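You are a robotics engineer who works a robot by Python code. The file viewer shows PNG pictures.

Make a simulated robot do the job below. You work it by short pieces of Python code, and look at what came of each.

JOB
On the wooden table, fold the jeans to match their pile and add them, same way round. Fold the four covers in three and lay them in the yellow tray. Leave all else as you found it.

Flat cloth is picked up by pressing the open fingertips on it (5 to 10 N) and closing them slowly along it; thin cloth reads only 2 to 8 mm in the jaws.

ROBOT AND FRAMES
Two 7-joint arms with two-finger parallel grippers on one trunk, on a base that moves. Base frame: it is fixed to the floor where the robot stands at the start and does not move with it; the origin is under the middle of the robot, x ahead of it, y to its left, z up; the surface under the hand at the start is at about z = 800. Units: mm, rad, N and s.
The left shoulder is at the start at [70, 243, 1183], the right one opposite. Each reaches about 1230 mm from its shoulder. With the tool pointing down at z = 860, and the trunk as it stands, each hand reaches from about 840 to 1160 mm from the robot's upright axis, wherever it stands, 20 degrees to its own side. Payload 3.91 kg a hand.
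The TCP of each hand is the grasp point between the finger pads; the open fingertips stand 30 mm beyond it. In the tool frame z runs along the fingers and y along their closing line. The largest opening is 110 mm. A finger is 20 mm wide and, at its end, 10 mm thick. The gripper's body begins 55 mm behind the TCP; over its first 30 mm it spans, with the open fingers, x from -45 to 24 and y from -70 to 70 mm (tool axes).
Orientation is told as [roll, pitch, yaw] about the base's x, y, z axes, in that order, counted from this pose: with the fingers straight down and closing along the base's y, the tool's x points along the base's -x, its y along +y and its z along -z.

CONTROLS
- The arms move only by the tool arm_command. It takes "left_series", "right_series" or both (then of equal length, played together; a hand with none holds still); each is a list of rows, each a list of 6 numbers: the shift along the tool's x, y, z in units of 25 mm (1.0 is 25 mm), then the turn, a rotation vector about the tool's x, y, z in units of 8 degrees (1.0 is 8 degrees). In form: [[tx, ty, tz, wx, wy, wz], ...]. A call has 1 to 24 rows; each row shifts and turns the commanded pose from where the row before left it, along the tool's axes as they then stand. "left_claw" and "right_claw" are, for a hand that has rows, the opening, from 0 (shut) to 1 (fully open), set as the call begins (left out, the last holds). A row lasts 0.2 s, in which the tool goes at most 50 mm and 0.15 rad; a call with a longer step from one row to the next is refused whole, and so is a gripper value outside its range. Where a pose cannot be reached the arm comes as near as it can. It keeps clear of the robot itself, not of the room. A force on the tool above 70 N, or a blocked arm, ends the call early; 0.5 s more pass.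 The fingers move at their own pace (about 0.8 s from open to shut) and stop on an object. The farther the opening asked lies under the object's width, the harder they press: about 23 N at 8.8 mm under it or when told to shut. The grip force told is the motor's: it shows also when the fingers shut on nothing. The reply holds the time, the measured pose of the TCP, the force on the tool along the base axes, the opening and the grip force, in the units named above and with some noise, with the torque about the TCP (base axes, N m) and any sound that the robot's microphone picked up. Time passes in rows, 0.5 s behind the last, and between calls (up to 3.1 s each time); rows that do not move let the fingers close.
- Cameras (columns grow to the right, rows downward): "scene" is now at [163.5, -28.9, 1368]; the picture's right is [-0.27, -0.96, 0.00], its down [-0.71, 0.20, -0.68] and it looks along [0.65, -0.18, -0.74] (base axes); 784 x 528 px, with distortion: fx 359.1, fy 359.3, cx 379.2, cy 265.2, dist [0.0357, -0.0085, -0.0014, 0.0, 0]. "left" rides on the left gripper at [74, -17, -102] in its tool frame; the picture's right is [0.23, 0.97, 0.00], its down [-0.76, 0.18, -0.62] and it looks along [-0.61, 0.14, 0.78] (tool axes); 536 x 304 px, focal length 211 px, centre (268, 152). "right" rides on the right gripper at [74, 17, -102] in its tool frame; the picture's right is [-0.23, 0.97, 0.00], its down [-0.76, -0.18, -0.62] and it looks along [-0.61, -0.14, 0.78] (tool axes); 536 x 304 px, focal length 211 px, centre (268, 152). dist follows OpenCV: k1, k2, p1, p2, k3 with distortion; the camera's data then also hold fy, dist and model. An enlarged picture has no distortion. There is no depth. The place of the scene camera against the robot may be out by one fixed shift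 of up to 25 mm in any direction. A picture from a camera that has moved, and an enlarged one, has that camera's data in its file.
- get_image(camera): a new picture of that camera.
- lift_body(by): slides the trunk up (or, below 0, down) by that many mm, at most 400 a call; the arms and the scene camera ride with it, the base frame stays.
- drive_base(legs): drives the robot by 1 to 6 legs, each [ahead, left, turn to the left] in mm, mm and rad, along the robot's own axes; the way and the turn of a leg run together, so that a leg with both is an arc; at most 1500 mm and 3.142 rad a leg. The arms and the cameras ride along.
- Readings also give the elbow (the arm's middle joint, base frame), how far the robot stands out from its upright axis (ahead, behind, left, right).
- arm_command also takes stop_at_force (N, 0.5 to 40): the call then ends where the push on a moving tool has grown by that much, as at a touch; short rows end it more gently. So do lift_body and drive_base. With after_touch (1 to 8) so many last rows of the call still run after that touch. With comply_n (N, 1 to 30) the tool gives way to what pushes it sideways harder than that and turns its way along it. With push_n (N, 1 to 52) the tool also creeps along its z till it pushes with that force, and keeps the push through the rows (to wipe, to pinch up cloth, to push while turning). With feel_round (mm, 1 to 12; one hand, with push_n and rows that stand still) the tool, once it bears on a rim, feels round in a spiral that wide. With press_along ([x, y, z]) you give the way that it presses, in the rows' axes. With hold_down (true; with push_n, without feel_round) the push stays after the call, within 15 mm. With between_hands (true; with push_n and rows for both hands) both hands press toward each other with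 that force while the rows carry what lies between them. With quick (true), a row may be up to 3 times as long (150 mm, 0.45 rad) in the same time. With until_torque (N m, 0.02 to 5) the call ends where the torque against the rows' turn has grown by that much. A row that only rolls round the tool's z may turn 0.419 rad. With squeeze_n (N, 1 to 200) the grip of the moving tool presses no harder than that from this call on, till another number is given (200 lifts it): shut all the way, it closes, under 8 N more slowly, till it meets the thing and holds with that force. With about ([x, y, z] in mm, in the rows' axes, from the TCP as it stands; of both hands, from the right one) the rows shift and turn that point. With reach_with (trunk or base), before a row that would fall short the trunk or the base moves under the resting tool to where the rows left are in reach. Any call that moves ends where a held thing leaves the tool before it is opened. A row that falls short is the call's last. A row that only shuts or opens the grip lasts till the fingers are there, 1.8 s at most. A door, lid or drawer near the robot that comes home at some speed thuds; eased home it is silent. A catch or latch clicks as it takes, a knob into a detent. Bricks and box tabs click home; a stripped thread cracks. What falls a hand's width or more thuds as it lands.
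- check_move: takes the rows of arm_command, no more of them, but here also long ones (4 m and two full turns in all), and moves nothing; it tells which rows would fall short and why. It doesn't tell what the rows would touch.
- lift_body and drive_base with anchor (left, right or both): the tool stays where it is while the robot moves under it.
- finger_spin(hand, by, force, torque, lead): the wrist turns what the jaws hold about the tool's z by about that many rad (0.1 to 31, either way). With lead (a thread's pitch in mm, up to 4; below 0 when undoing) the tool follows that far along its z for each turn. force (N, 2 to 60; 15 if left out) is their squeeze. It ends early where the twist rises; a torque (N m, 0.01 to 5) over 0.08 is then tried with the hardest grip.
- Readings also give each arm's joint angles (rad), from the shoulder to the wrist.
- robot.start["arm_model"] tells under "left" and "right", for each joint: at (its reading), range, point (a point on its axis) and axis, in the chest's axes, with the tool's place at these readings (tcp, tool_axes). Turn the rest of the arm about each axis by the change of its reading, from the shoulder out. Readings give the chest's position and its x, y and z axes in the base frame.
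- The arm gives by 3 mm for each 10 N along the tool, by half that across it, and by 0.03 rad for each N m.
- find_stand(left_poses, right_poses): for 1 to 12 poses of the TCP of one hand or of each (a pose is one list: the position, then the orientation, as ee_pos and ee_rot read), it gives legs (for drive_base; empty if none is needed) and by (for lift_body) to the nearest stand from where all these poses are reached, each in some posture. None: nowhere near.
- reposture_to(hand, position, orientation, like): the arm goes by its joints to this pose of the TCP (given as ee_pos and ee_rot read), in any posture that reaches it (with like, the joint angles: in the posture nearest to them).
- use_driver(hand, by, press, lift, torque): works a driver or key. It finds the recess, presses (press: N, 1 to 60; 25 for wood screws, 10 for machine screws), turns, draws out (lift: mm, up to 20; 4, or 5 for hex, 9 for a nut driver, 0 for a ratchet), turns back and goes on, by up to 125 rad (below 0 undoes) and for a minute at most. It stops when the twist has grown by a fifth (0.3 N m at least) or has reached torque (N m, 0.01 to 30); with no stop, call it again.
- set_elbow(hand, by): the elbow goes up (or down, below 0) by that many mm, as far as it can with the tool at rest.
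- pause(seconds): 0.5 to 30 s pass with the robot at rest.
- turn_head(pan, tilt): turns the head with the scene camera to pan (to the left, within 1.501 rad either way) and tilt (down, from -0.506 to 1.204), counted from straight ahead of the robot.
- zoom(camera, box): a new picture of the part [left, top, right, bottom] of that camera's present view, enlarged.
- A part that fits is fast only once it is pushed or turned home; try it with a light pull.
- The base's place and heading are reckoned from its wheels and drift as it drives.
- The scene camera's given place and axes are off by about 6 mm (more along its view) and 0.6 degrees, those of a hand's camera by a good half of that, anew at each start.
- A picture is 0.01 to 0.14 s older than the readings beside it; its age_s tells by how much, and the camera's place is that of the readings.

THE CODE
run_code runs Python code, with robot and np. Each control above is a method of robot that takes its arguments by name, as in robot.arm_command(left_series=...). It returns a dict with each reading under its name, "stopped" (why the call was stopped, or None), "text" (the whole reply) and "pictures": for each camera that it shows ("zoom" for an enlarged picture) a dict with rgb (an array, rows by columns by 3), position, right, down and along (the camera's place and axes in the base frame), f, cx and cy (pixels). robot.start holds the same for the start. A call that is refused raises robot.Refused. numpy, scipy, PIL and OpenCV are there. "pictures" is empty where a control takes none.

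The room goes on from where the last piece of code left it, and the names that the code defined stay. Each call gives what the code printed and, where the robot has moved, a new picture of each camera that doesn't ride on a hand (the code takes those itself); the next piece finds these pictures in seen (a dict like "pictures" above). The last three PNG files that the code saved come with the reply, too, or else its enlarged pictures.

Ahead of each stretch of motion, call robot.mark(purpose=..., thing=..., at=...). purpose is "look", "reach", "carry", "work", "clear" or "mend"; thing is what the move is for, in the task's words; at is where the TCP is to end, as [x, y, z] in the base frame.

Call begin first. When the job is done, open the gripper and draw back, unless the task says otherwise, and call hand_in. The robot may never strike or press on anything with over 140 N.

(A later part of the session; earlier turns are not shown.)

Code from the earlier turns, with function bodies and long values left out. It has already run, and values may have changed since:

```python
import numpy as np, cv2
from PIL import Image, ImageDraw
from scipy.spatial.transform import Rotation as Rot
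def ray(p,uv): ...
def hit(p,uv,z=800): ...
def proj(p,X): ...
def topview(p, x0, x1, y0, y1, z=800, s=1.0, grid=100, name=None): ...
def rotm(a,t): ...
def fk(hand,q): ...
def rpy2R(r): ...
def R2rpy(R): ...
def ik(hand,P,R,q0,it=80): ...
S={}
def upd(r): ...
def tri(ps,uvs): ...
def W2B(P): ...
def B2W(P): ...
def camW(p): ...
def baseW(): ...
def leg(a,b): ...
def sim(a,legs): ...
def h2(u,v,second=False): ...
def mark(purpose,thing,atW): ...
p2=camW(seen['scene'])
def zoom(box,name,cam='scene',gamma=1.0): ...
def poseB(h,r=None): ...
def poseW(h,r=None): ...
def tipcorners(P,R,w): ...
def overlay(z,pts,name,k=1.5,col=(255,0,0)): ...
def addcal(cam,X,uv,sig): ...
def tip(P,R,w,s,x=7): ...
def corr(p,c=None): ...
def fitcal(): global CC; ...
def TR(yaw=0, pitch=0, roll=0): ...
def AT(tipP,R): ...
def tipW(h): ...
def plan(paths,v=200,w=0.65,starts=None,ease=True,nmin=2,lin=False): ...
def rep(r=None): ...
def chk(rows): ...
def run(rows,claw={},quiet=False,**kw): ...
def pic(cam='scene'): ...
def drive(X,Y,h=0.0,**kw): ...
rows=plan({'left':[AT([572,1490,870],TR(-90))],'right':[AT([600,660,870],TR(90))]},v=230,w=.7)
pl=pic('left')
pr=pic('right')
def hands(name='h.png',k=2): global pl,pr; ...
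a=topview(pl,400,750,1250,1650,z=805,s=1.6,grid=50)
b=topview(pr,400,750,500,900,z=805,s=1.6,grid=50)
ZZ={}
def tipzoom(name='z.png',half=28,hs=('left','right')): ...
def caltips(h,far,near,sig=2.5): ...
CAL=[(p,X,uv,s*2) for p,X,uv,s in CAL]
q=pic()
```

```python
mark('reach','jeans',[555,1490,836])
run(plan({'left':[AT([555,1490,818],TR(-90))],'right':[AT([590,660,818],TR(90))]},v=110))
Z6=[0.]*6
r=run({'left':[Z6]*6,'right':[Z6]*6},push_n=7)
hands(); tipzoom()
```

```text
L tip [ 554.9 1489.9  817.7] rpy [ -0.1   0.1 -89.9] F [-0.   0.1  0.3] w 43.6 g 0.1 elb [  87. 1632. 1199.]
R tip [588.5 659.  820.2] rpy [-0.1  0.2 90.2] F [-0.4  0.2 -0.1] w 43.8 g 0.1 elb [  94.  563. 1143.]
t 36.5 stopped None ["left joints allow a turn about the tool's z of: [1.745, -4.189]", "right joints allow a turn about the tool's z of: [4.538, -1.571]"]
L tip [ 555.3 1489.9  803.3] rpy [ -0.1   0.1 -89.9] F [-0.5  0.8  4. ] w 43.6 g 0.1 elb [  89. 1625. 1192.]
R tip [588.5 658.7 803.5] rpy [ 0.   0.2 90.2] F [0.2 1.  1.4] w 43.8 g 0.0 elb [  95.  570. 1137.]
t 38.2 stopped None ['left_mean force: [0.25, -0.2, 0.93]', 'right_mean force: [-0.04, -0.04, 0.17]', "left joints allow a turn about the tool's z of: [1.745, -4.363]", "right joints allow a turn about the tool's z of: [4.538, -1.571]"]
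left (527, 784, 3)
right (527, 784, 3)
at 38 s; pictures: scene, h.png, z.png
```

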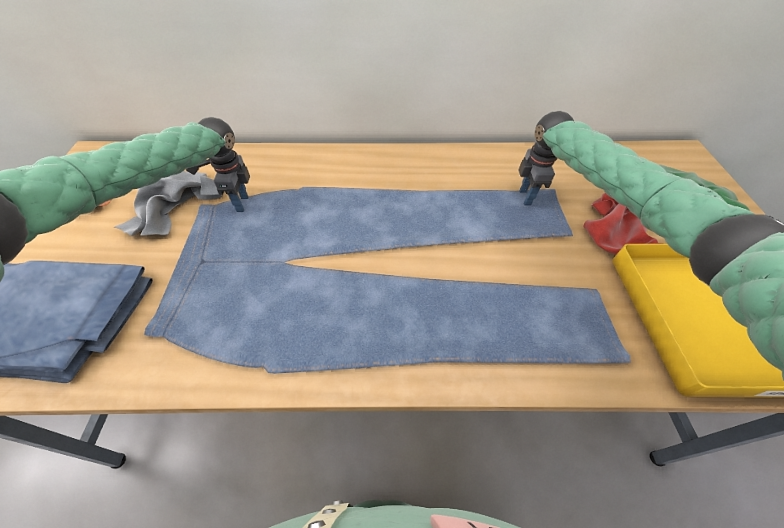

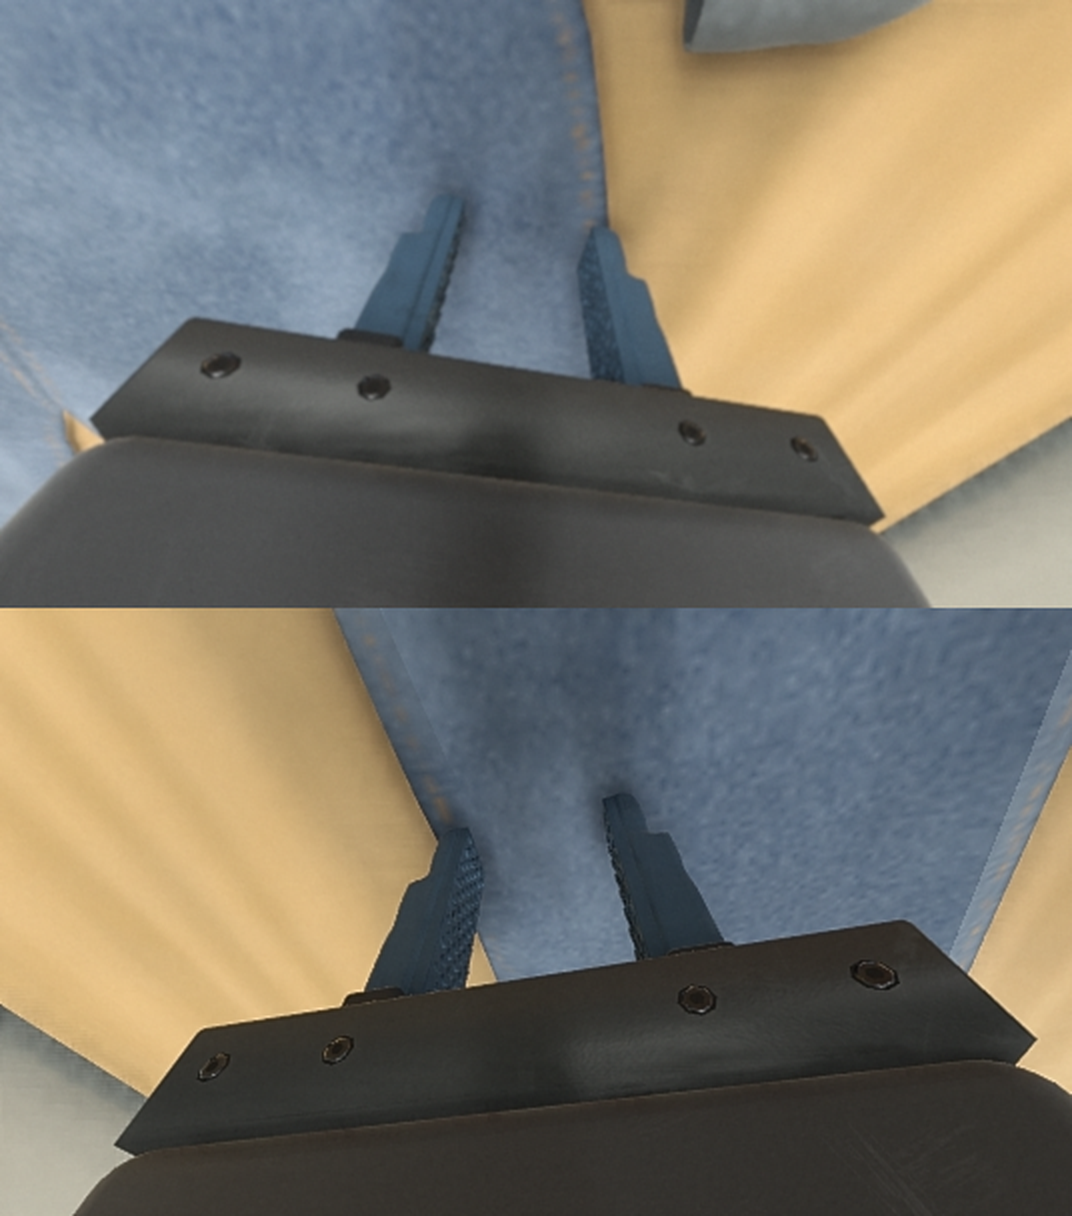

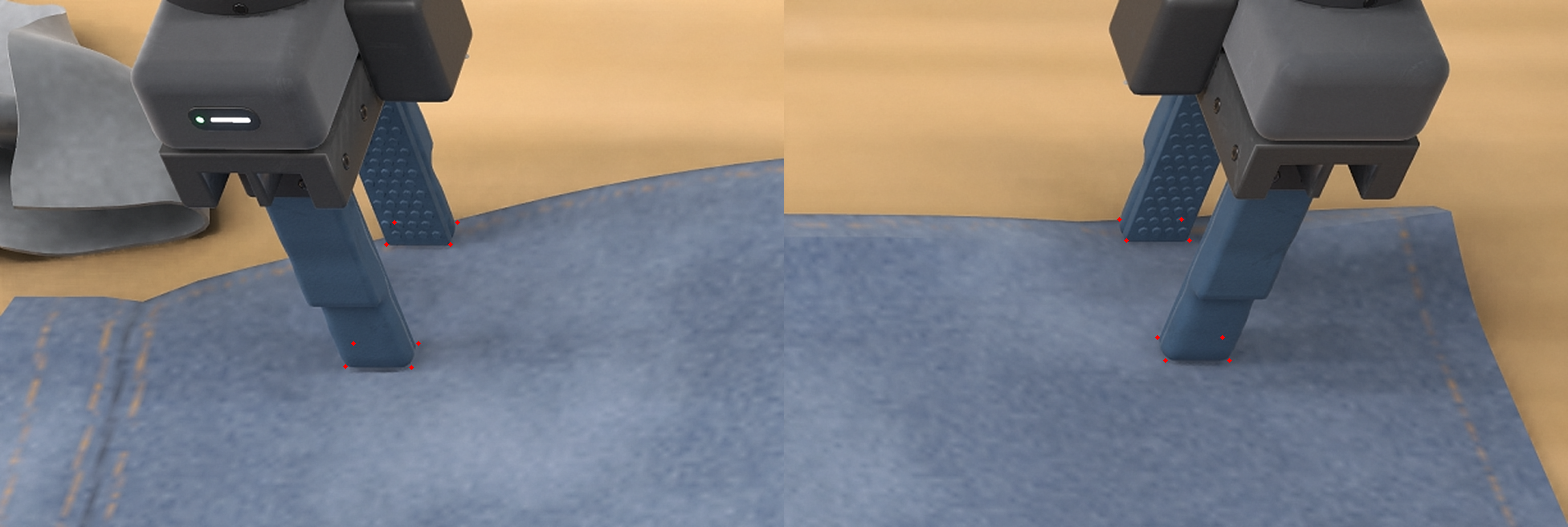

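```python
mark('work','jeans',[555,1490,832])
r=run({'left':[Z6]*4,'right':[Z6]*4},push_n=7)
r=run({'left':[Z6]*8,'right':[Z6]*8},claw={'left':0,'right':0},push_n=7,squeeze_n=7.5)
hands(); tipzoom()
```

```text
L tip [ 555.5 1489.9  802.9] rpy [ -0.3   0.  -89.9] F [-2.1  0.1  9. ] w 43.9 g 0.5 elb [  91. 1622. 1191.]
R tip [588.5 658.9 802.7] rpy [ 0.1  0.2 90.2] F [-0.3 -0.3  7.4] w 43.8 g 0.1 elb [  97.  574. 1137.]
t 39.2 stopped None ['left_mean force: [0.55, 0.9, 5.87]', 'right_mean force: [0.05, -0.27, 5.5]', "left joints allow a turn about the tool's z of: [1.745, -4.363]", "right joints allow a turn about the tool's z of: [4.538, -1.571]"]
L tip [ 555.1 1489.3  803.2] rpy [ -0.2  -0.6 -89.9] F [-2.8 -2.2  6.8] w 11.4 g 5.7 elb [  89. 1623. 1189.]
R tip [588.7 659.4 802.9] rpy [ 0.2 -0.2 89.9] F [-2.2  1.4  7.5] w 5.5 g 7.4 elb [  97.  575. 1136.]
t 44.2 stopped None ['left_mean force: [-1.55, 3.08, 6.82]', 'right_mean force: [1.82, 1.33, 7.06]', "left joints allow a turn about the tool's z of: [1.745, -4.363]", "right joints allow a turn about the tool's z of: [4.538, -1.571]"]
left (527, 784, 3)
right (527, 784, 3)
at 44 s; pictures: scene, h.png, z.png
```

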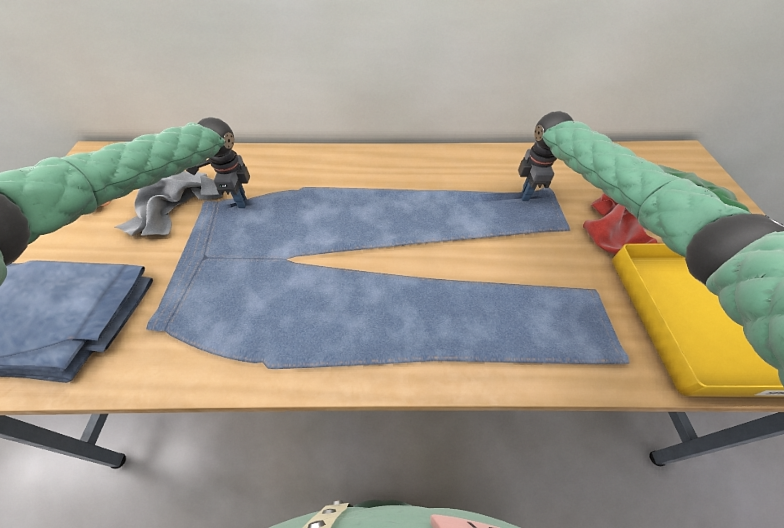

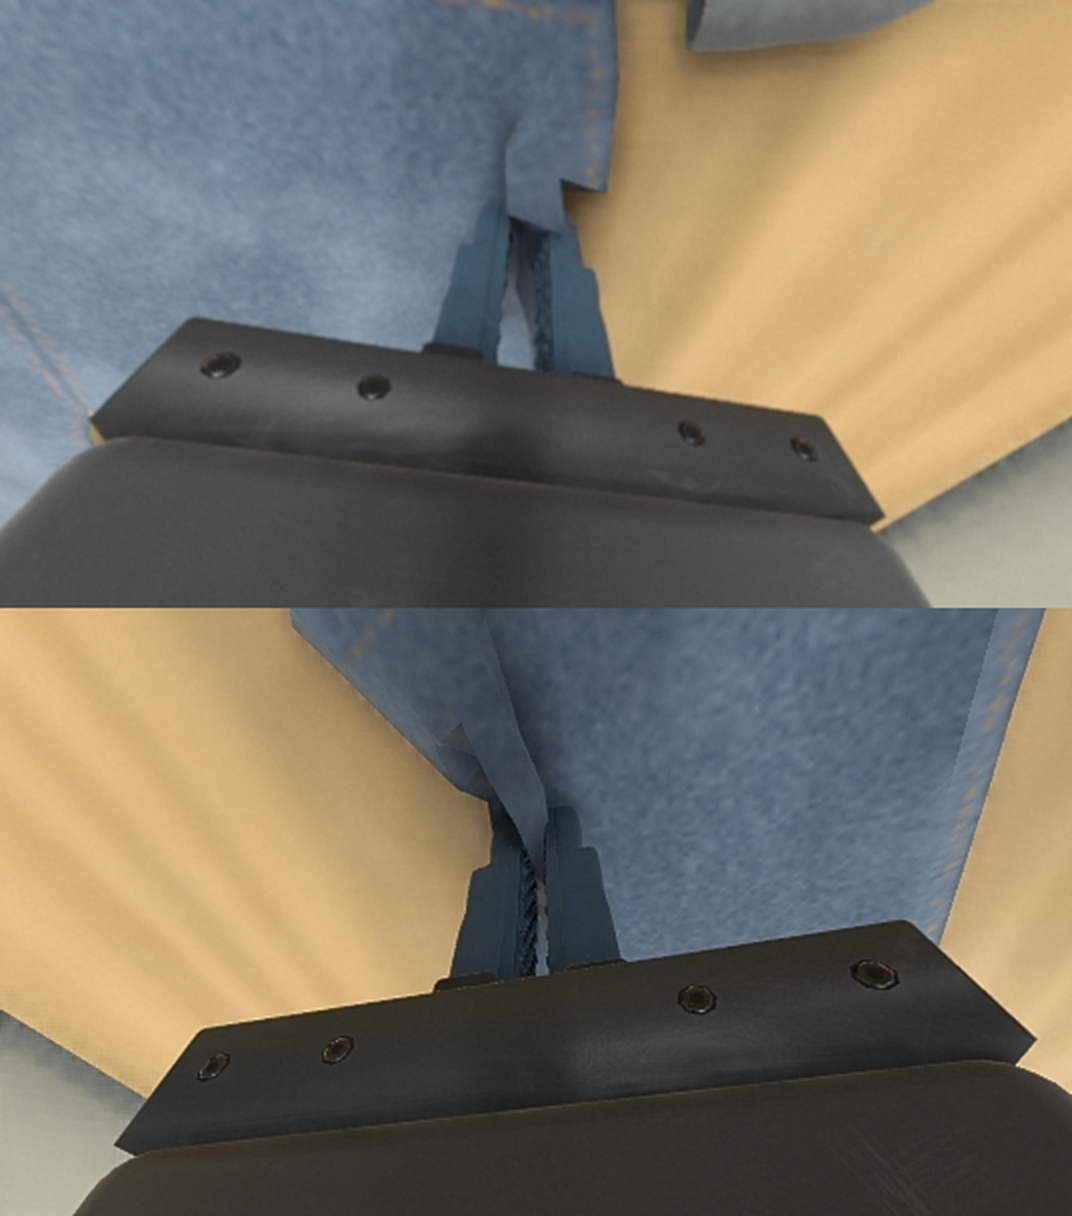

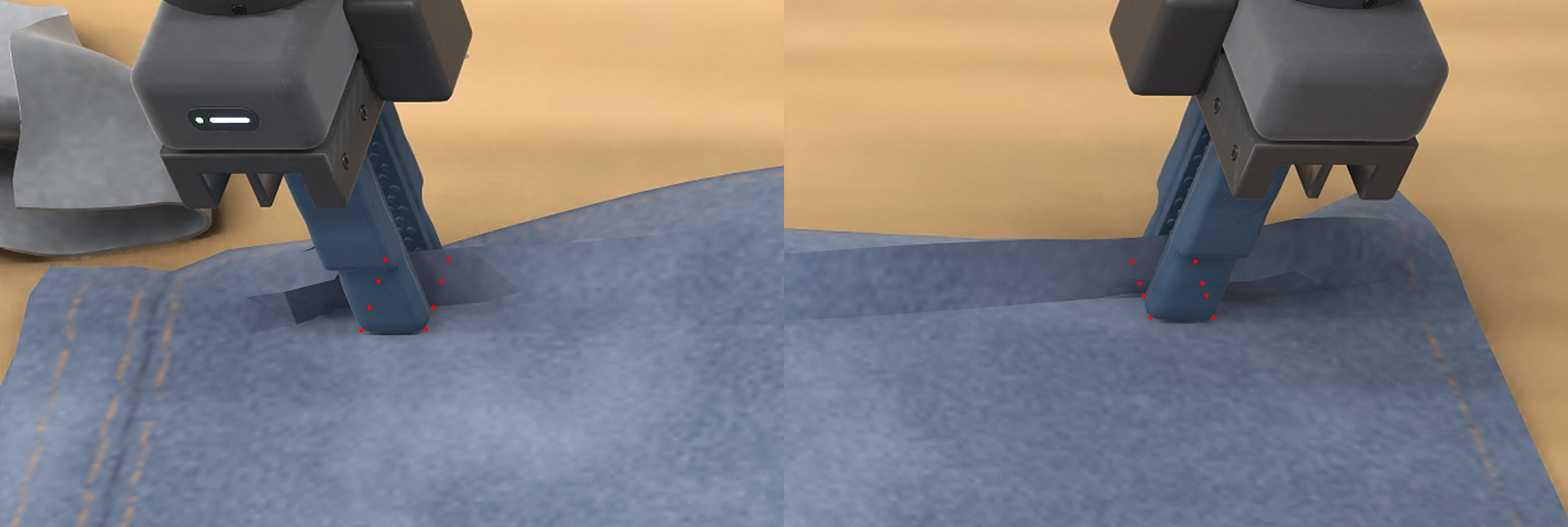

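```python
q=pic(); topview(q,-100,1000,300,2000,z=805,s=0.75,name='top0.png')
mark('work','jeans',[375,1490,1005])
r=run({'left':[Z6]*2,'right':[Z6]*2},claw={'left':0,'right':0},squeeze_n=200)
YL,YR=1490,659
L=[AT([535,YL,804+65],TR(-90,2)),AT([465,YL,804+138],TR(-90,8)),AT([380,YL,804+170],TR(-90,16))]
R_=[AT([567,YR,804+70],TR(90,2)),AT([485,YR,804+148],TR(90,8)),AT([380,YR,804+175],TR(90,16))]
rows=plan({'left':L,'right':R_},v=130)
if 'every row' in chk(rows): run(rows)
hands()
```

```text
L tip [ 555.2 1489.2  803.3] rpy [ -0.2  -0.1 -89.8] F [-2.7 -1.9  6.6] w 8.1 g 21.2 elb [  90. 1623. 1190.]
R tip [588.5 659.5 803. ] rpy [ 0.3 -0.3 90. ] F [-0.9  1.2  5.9] w 4.8 g 22.9 elb [  97.  574. 1136.]
t 44.9 stopped None ['left_mean force: [-1.48, 3.24, 6.92]', 'right_mean force: [1.58, 0.91, 6.32]', "left joints allow a turn about the tool's z of: [1.745, -4.363]", "right joints allow a turn about the tool's z of: [4.538, -1.571]"]
13 rows: every row is in reach
L tip [ 378.6 1490.5  968.4] rpy [ 16.1  -0.3 -90.3] F [ 0.3 -3.  -1.8] w 6.9 g 18.4 elb [ -82. 1793. 1274.]
R tip [378.8 660.6 974.2] rpy [-15.9   0.2  90. ] F [ 0.   2.4 -1.5] w 4.6 g 23.1 elb [ -98.  369. 1195.]
t 48.0 stopped None ["left joints allow a turn about the tool's z of: [2.269, -3.84]", "right joints allow a turn about the tool's z of: [5.061, -2.094]"]
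at 48 s; pictures: scene, top0.png, h.png
```

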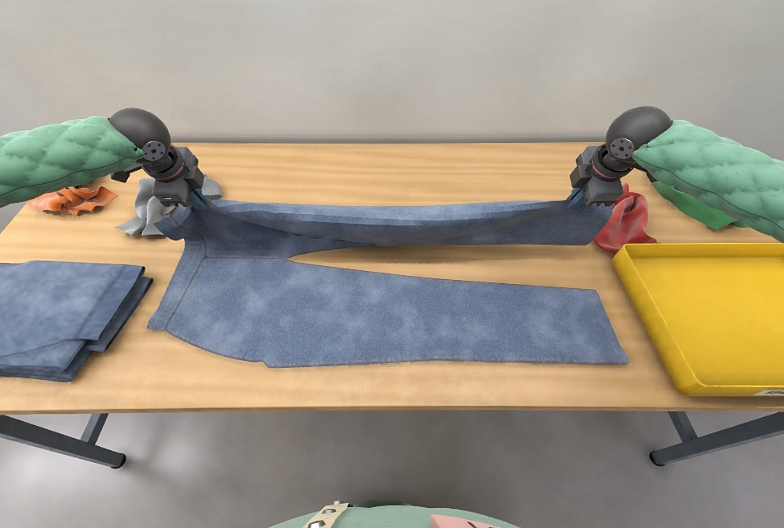

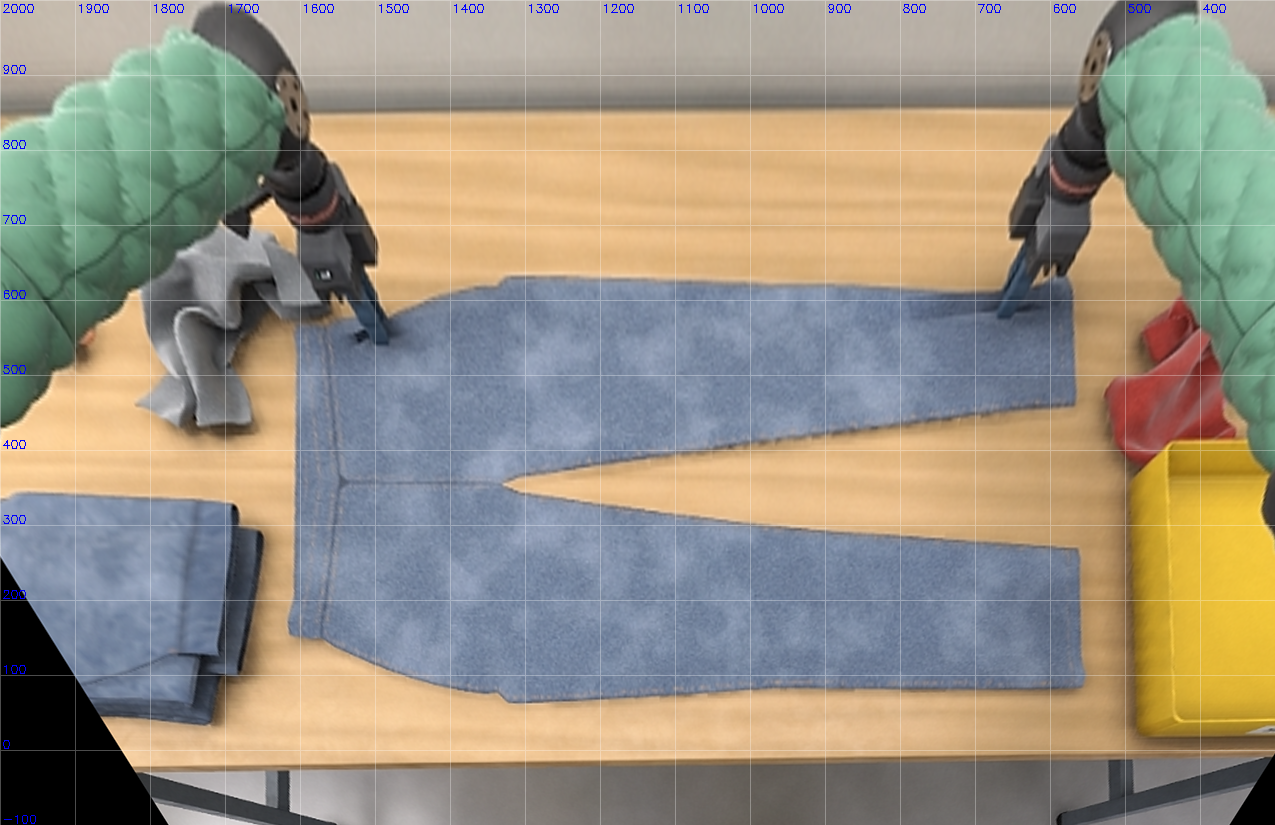

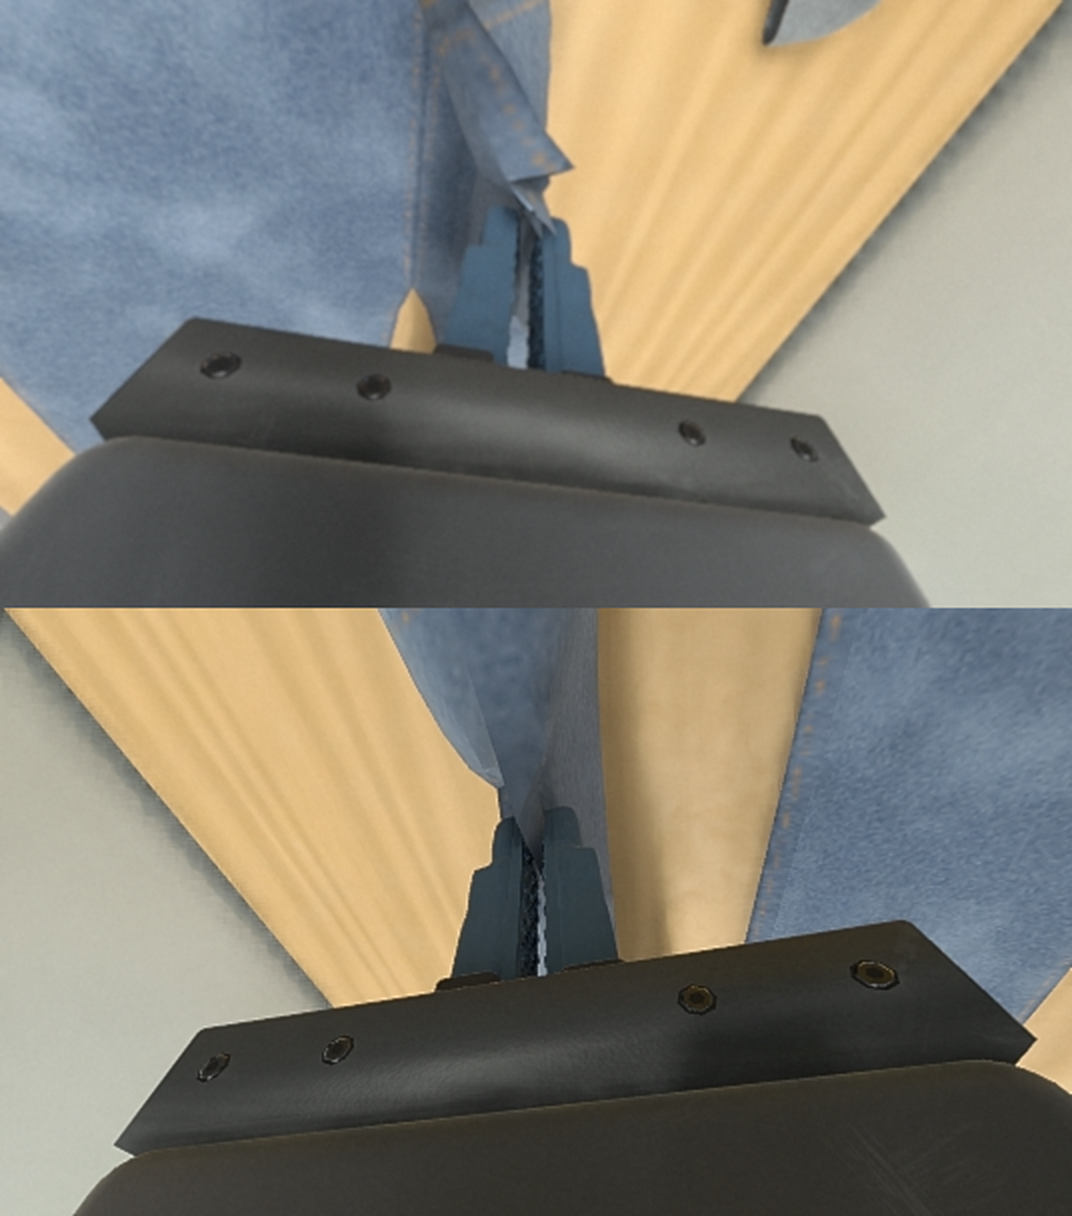

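```python
zoom([140,170,400,300],'z.png'); zoom([380,170,640,300],'z2.png');
```

```text
at 51 s; pictures: z.png, z2.png
```

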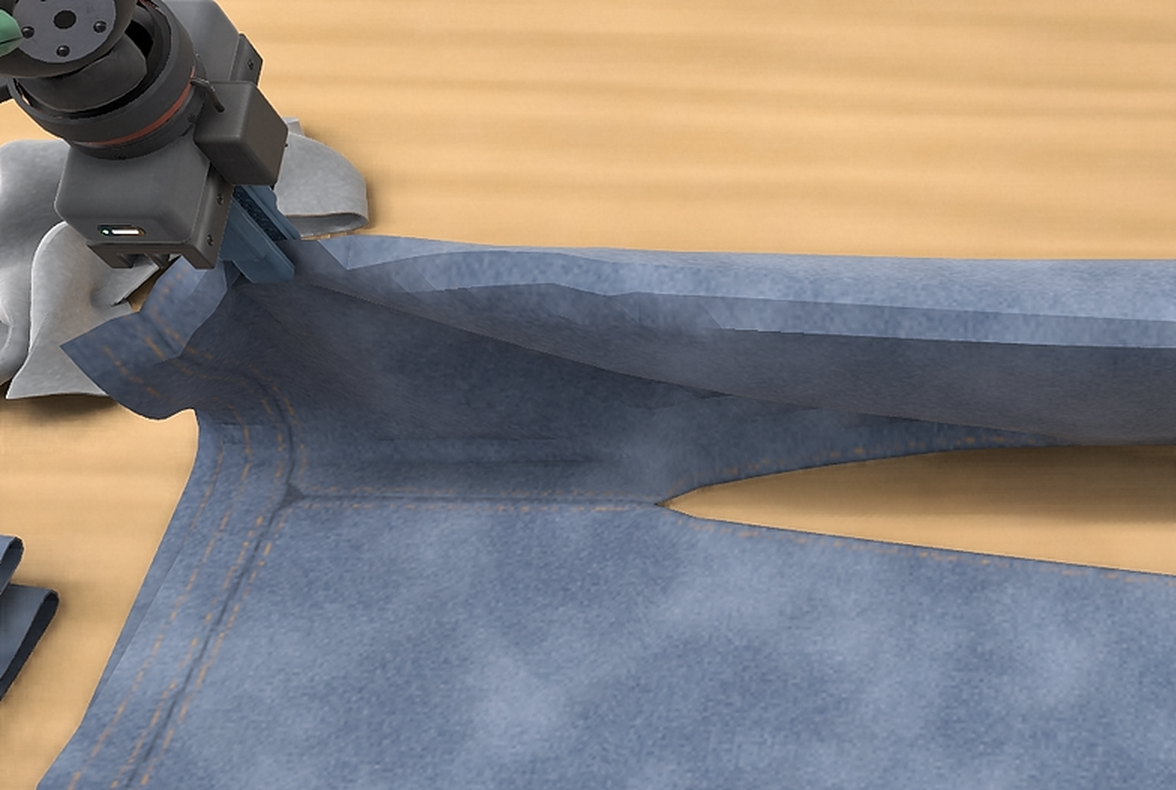

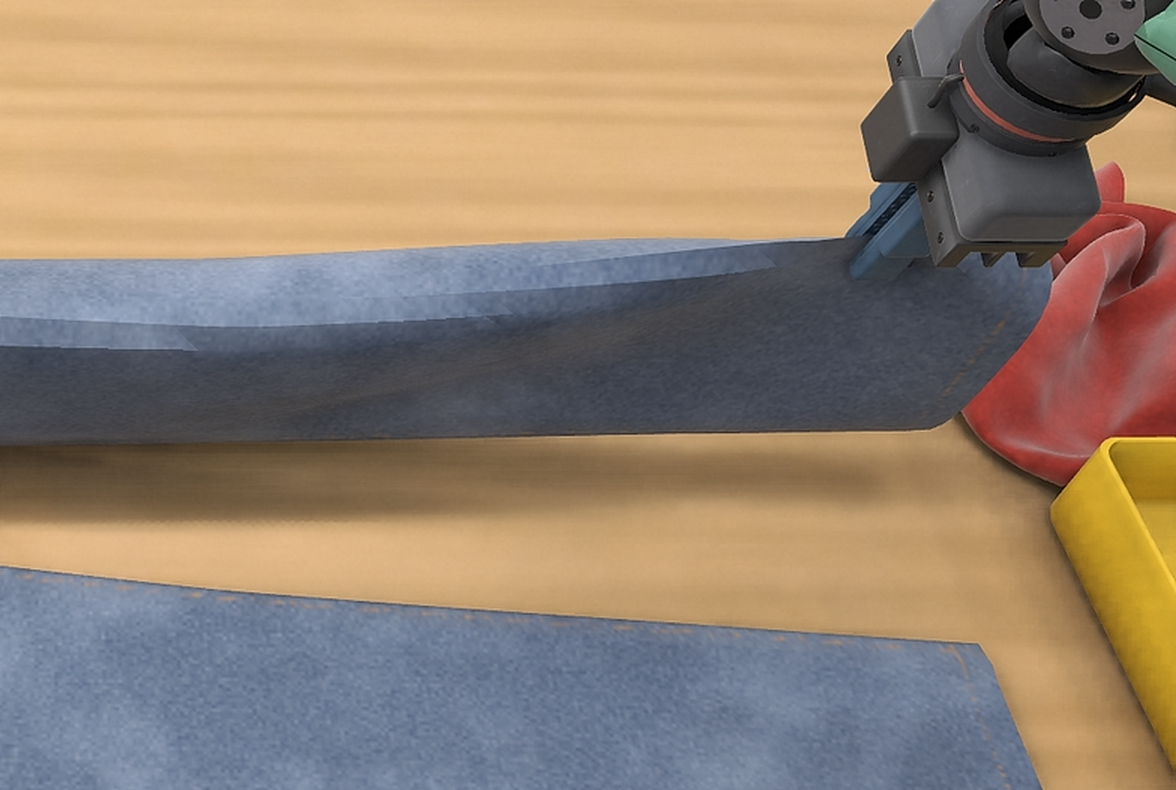

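```python
mark('work','jeans',[160,1490,850])
L=[AT([300,YL,804+150],TR(-90,30)),AT([232,YL,804+92],TR(-90,45)),AT([183,YL,804+36],TR(-90,58))]
R_=[AT([285,YR,804+145],TR(90,30)),AT([205,YR,804+88],TR(90,45)),AT([148,YR,804+36],TR(90,58))]
rows=plan({'left':L,'right':R_},v=130)
if 'every row' in chk(rows): run(rows)
hands()
q=pic(); topview(q,-100,700,400,1800,z=810,s=1,name='top0.png')
zoom([130,230,660,400],'z.png');
```

```text
13 rows: every row is in reach
L tip [ 183.4 1490.8  841.5] rpy [ 58.2   0.  -90. ] F [ 1.6 -3.2 -0.7] w 5.8 g 15.7 elb [-231. 1833. 1249.]
R tip [148.5 659.6 840.4] rpy [-58.1  -0.2  90.2] F [ 0.8  2.1 -0.7] w 4.6 g 22.8 elb [-286.  311. 1225.]
t 54.3 stopped None ["left joints allow a turn about the tool's z of: [3.491, -2.793]", "right joints allow a turn about the tool's z of: [5.061, -3.316]"]
at 55 s; pictures: scene, h.png, top0.png, z.png
```

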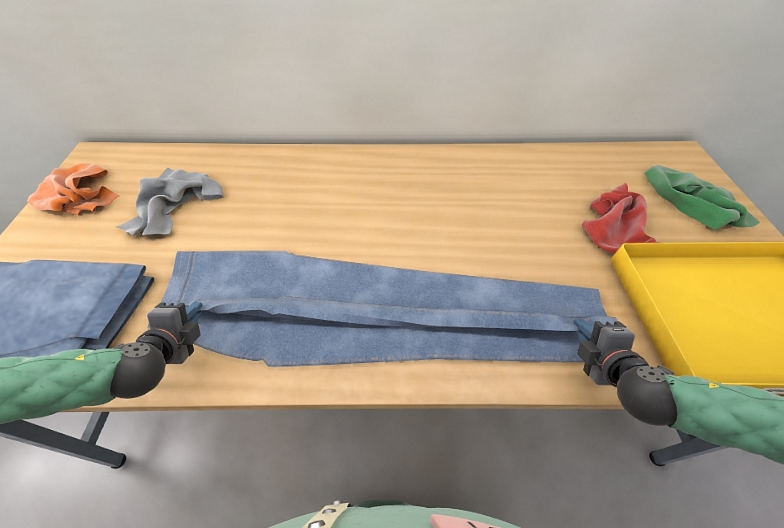

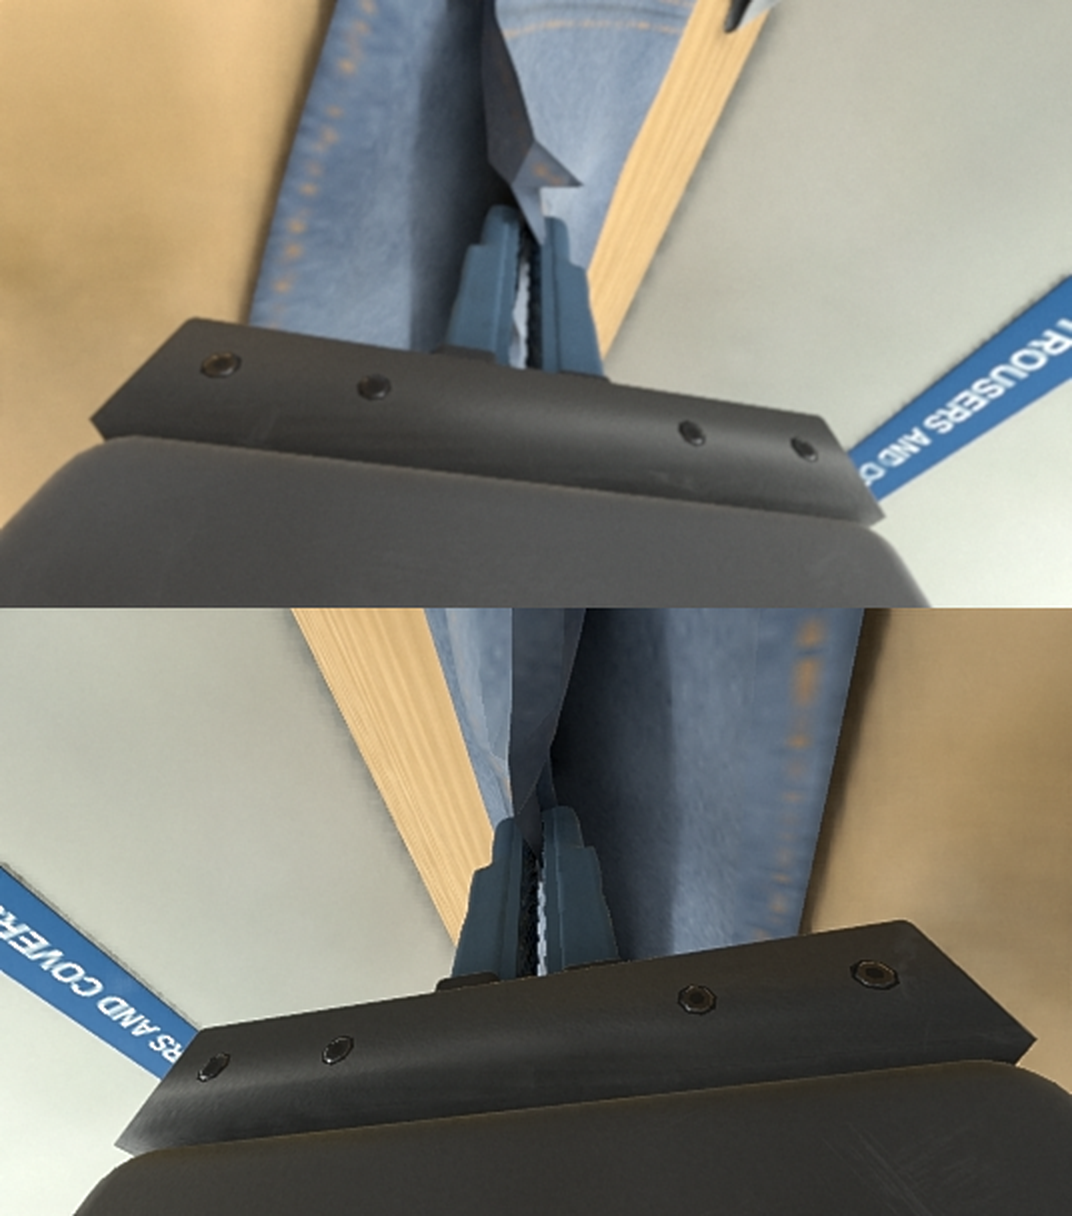

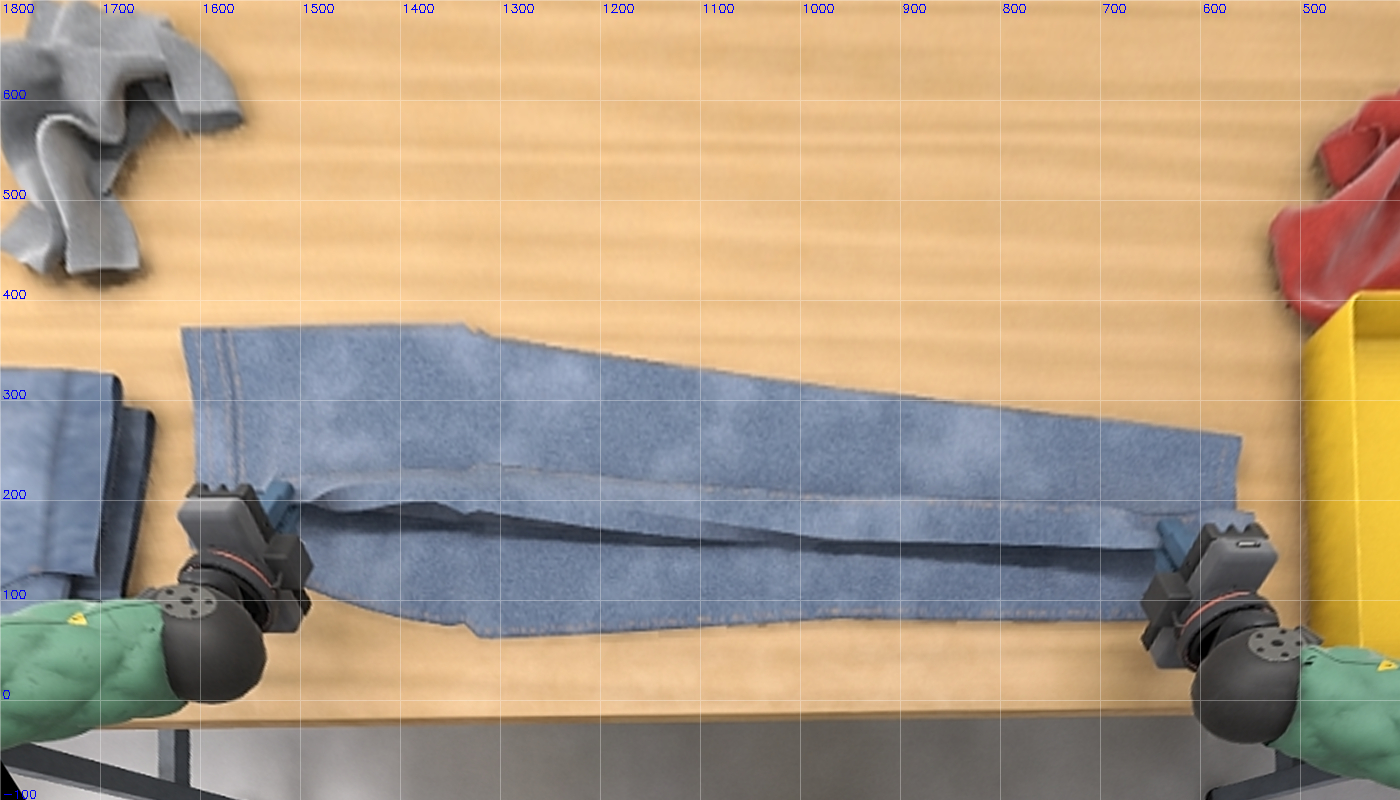

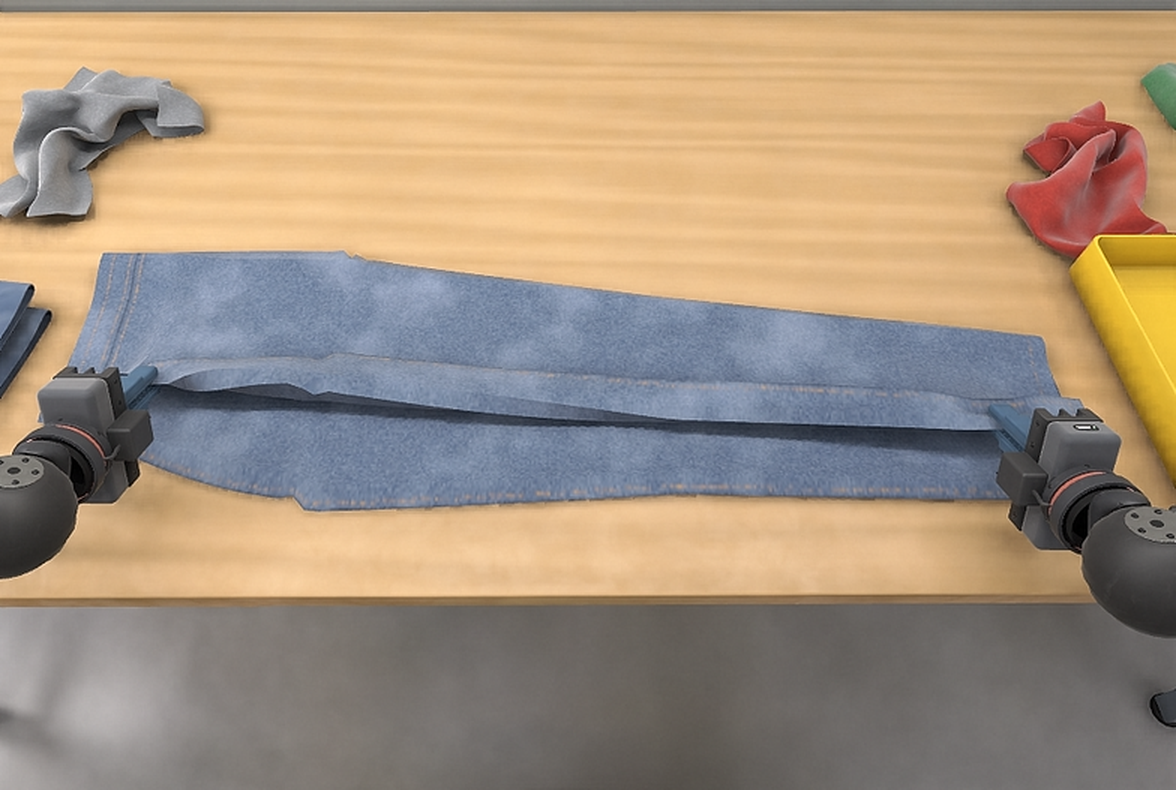

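```python
mark('work','jeans',[138,1490,852])
run(plan({'left':[AT([163,YL,804+33],TR(-90,60))],'right':[AT([144,YR,804+33],TR(90,60))]},v=80),quiet=True)
mark('clear','jeans',[70,1490,900])
run({'left':[Z6]*1,'right':[Z6]*1},claw={'left':.38,'right':.38},quiet=True)
run(plan({'left':[AT([125,YL,804+42],TR(-90,58)),AT([100,YL,804+90],TR(-90,40))],'right':[AT([106,YR,804+42],TR(90,58)),AT([90,YR,804+90],TR(90,40))]},v=150))
hands()
q=pic(); topview(q,-100,700,400,1800,z=810,s=1,name='top0.png')
zoom([130,230,660,400],'z.png');
```

```text
L tip [  99.8 1490.3  893. ] rpy [ 40.1  -0.1 -89.8] F [ 0.4 -0.1  0.1] w 41.9 g 0.1 elb [-270. 1851. 1328.]
R tip [ 90.3 659.8 893.3] rpy [-40.   0.  90.] F [-0.2 -0.6 -0.1] w 41.5 g 0.1 elb [-285.  292. 1313.]
t 59.5 stopped None ["left joints allow a turn about the tool's z of: [2.967, -2.967]", "right joints allow a turn about the tool's z of: [4.887, -2.967]"]
at 60 s; pictures: scene, h.png, top0.png, z.png
```

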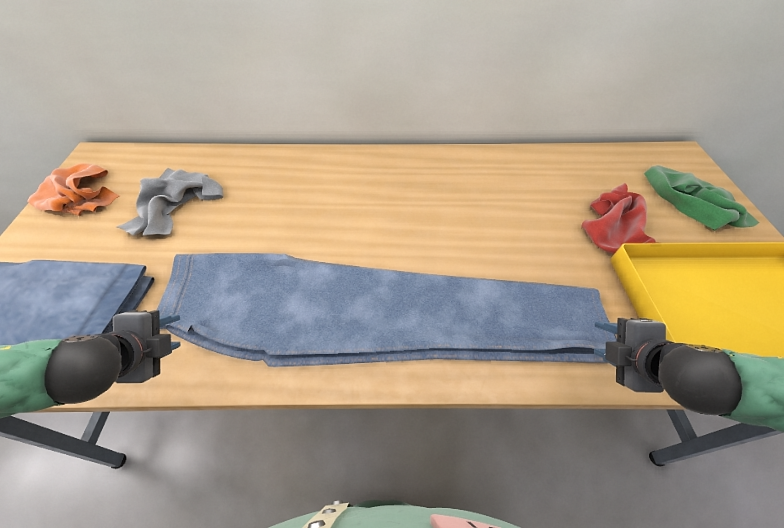

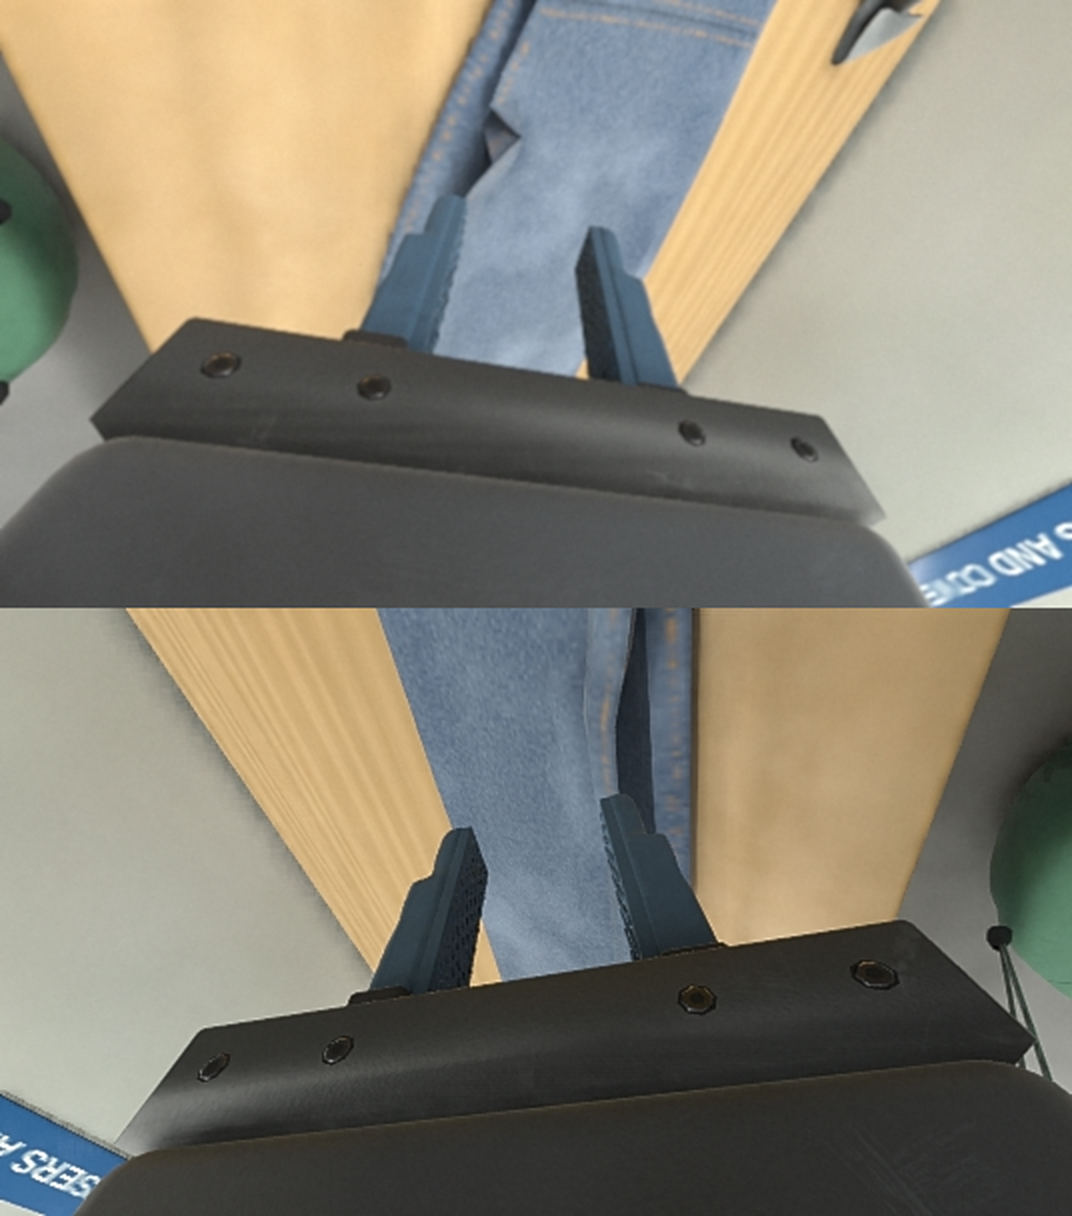

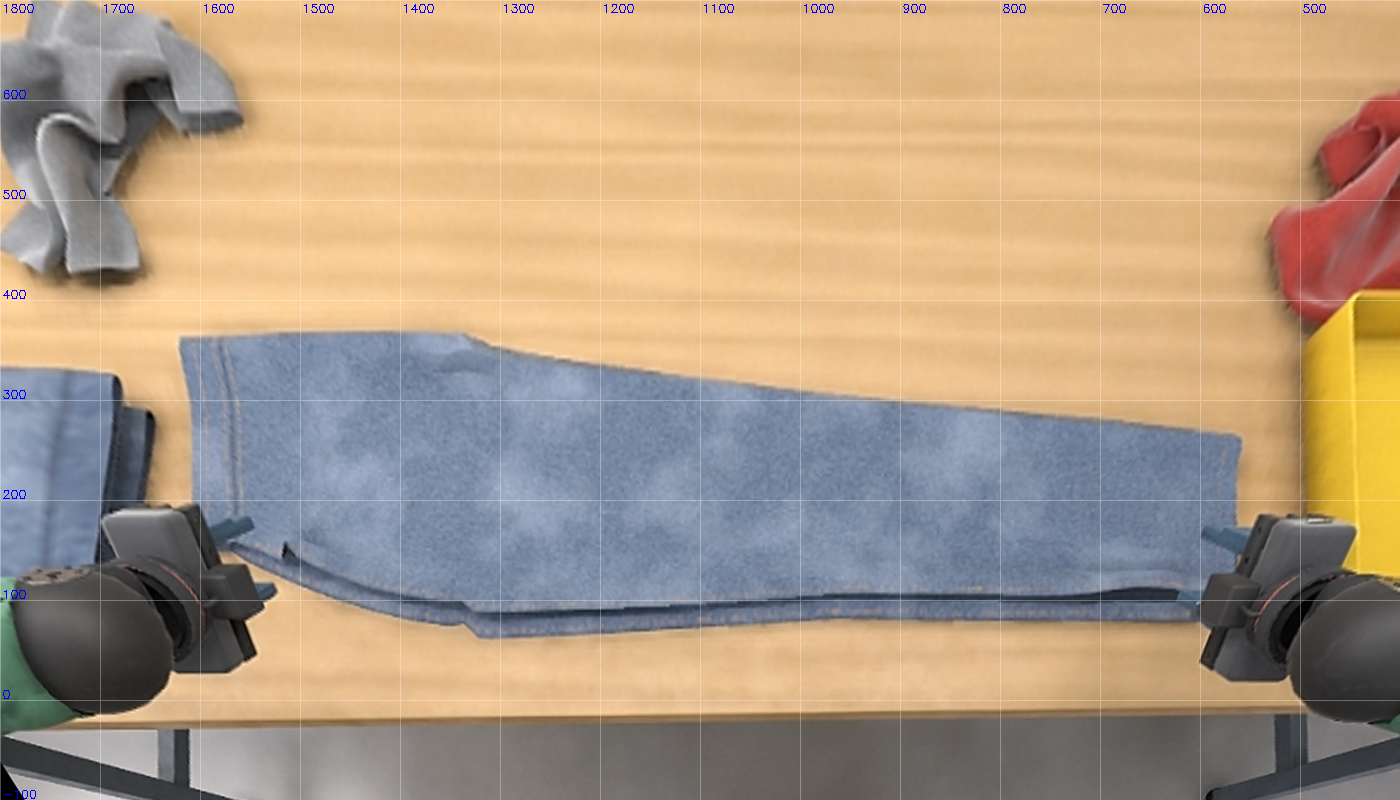

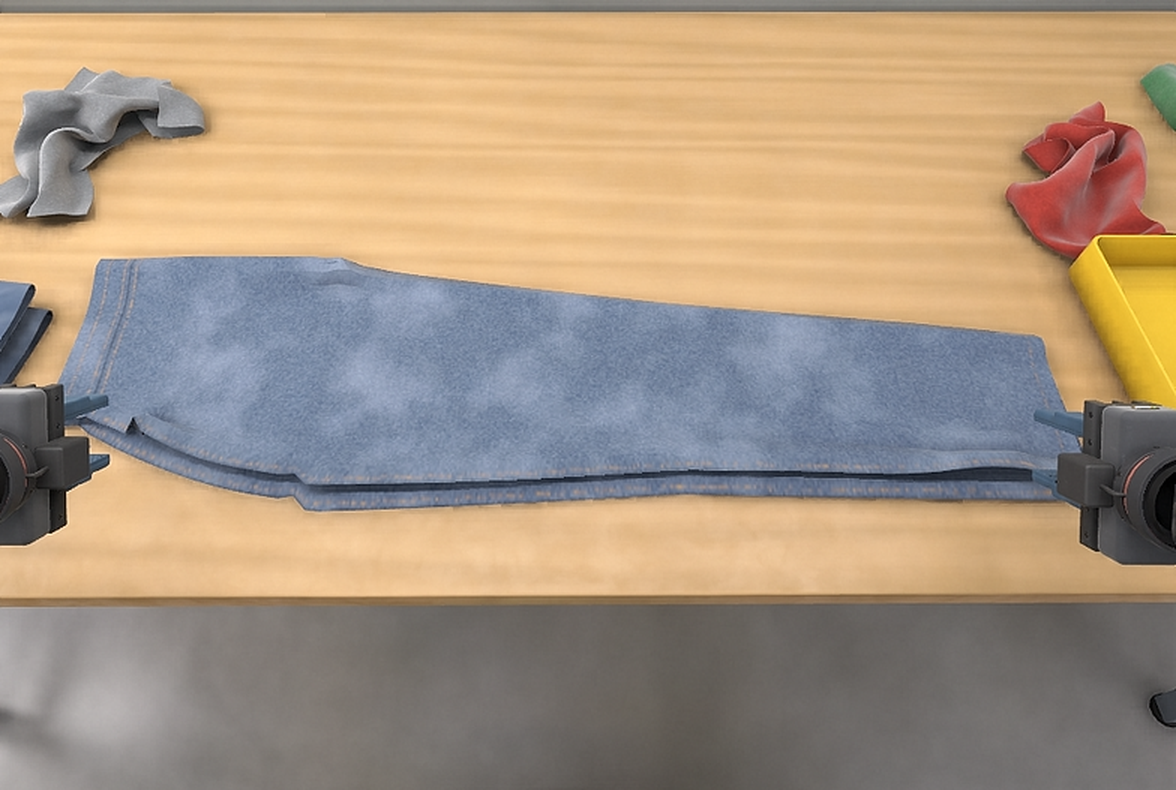

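```python
def reW(p):  # p2 was stored in the first table frame: bring it to the present one
    TH0=np.radians(-100.2); R0w=Rot.from_euler('z',TH0).as_matrix(); O0=np.array([480.,338,0])
    q=dict(p); q['position']=np.array(p['position'])@R0w.T+O0
    for k in('right','down','along'): q[k]=np.array(p[k])@R0w.T
    return camW(q)
q2=corr(reW(p2))
def crop(p,box,k):
    im=Image.fromarray(p['rgb']).crop(box); return np.array(im.resize((im.width*k,im.height*k),Image.LANCZOS))
Image.fromarray(crop(q2,(0,240,260,380),5)).save('a.png')
zp=corr(zoom([0,245,180,366],'z.png'))
z=robot.zoom(camera='left',box=[400,110,536,304])['pictures']['zoom']; z2=robot.zoom(camera='right',box=[0,110,136,304])['pictures']['zoom']
Image.fromarray(np.hstack([np.rot90(z['rgb'],1),np.rot90(z2['rgb'],-1)])).save('s.png')
```

```text
at 60 s; pictures: a.png, z.png, s.png
```

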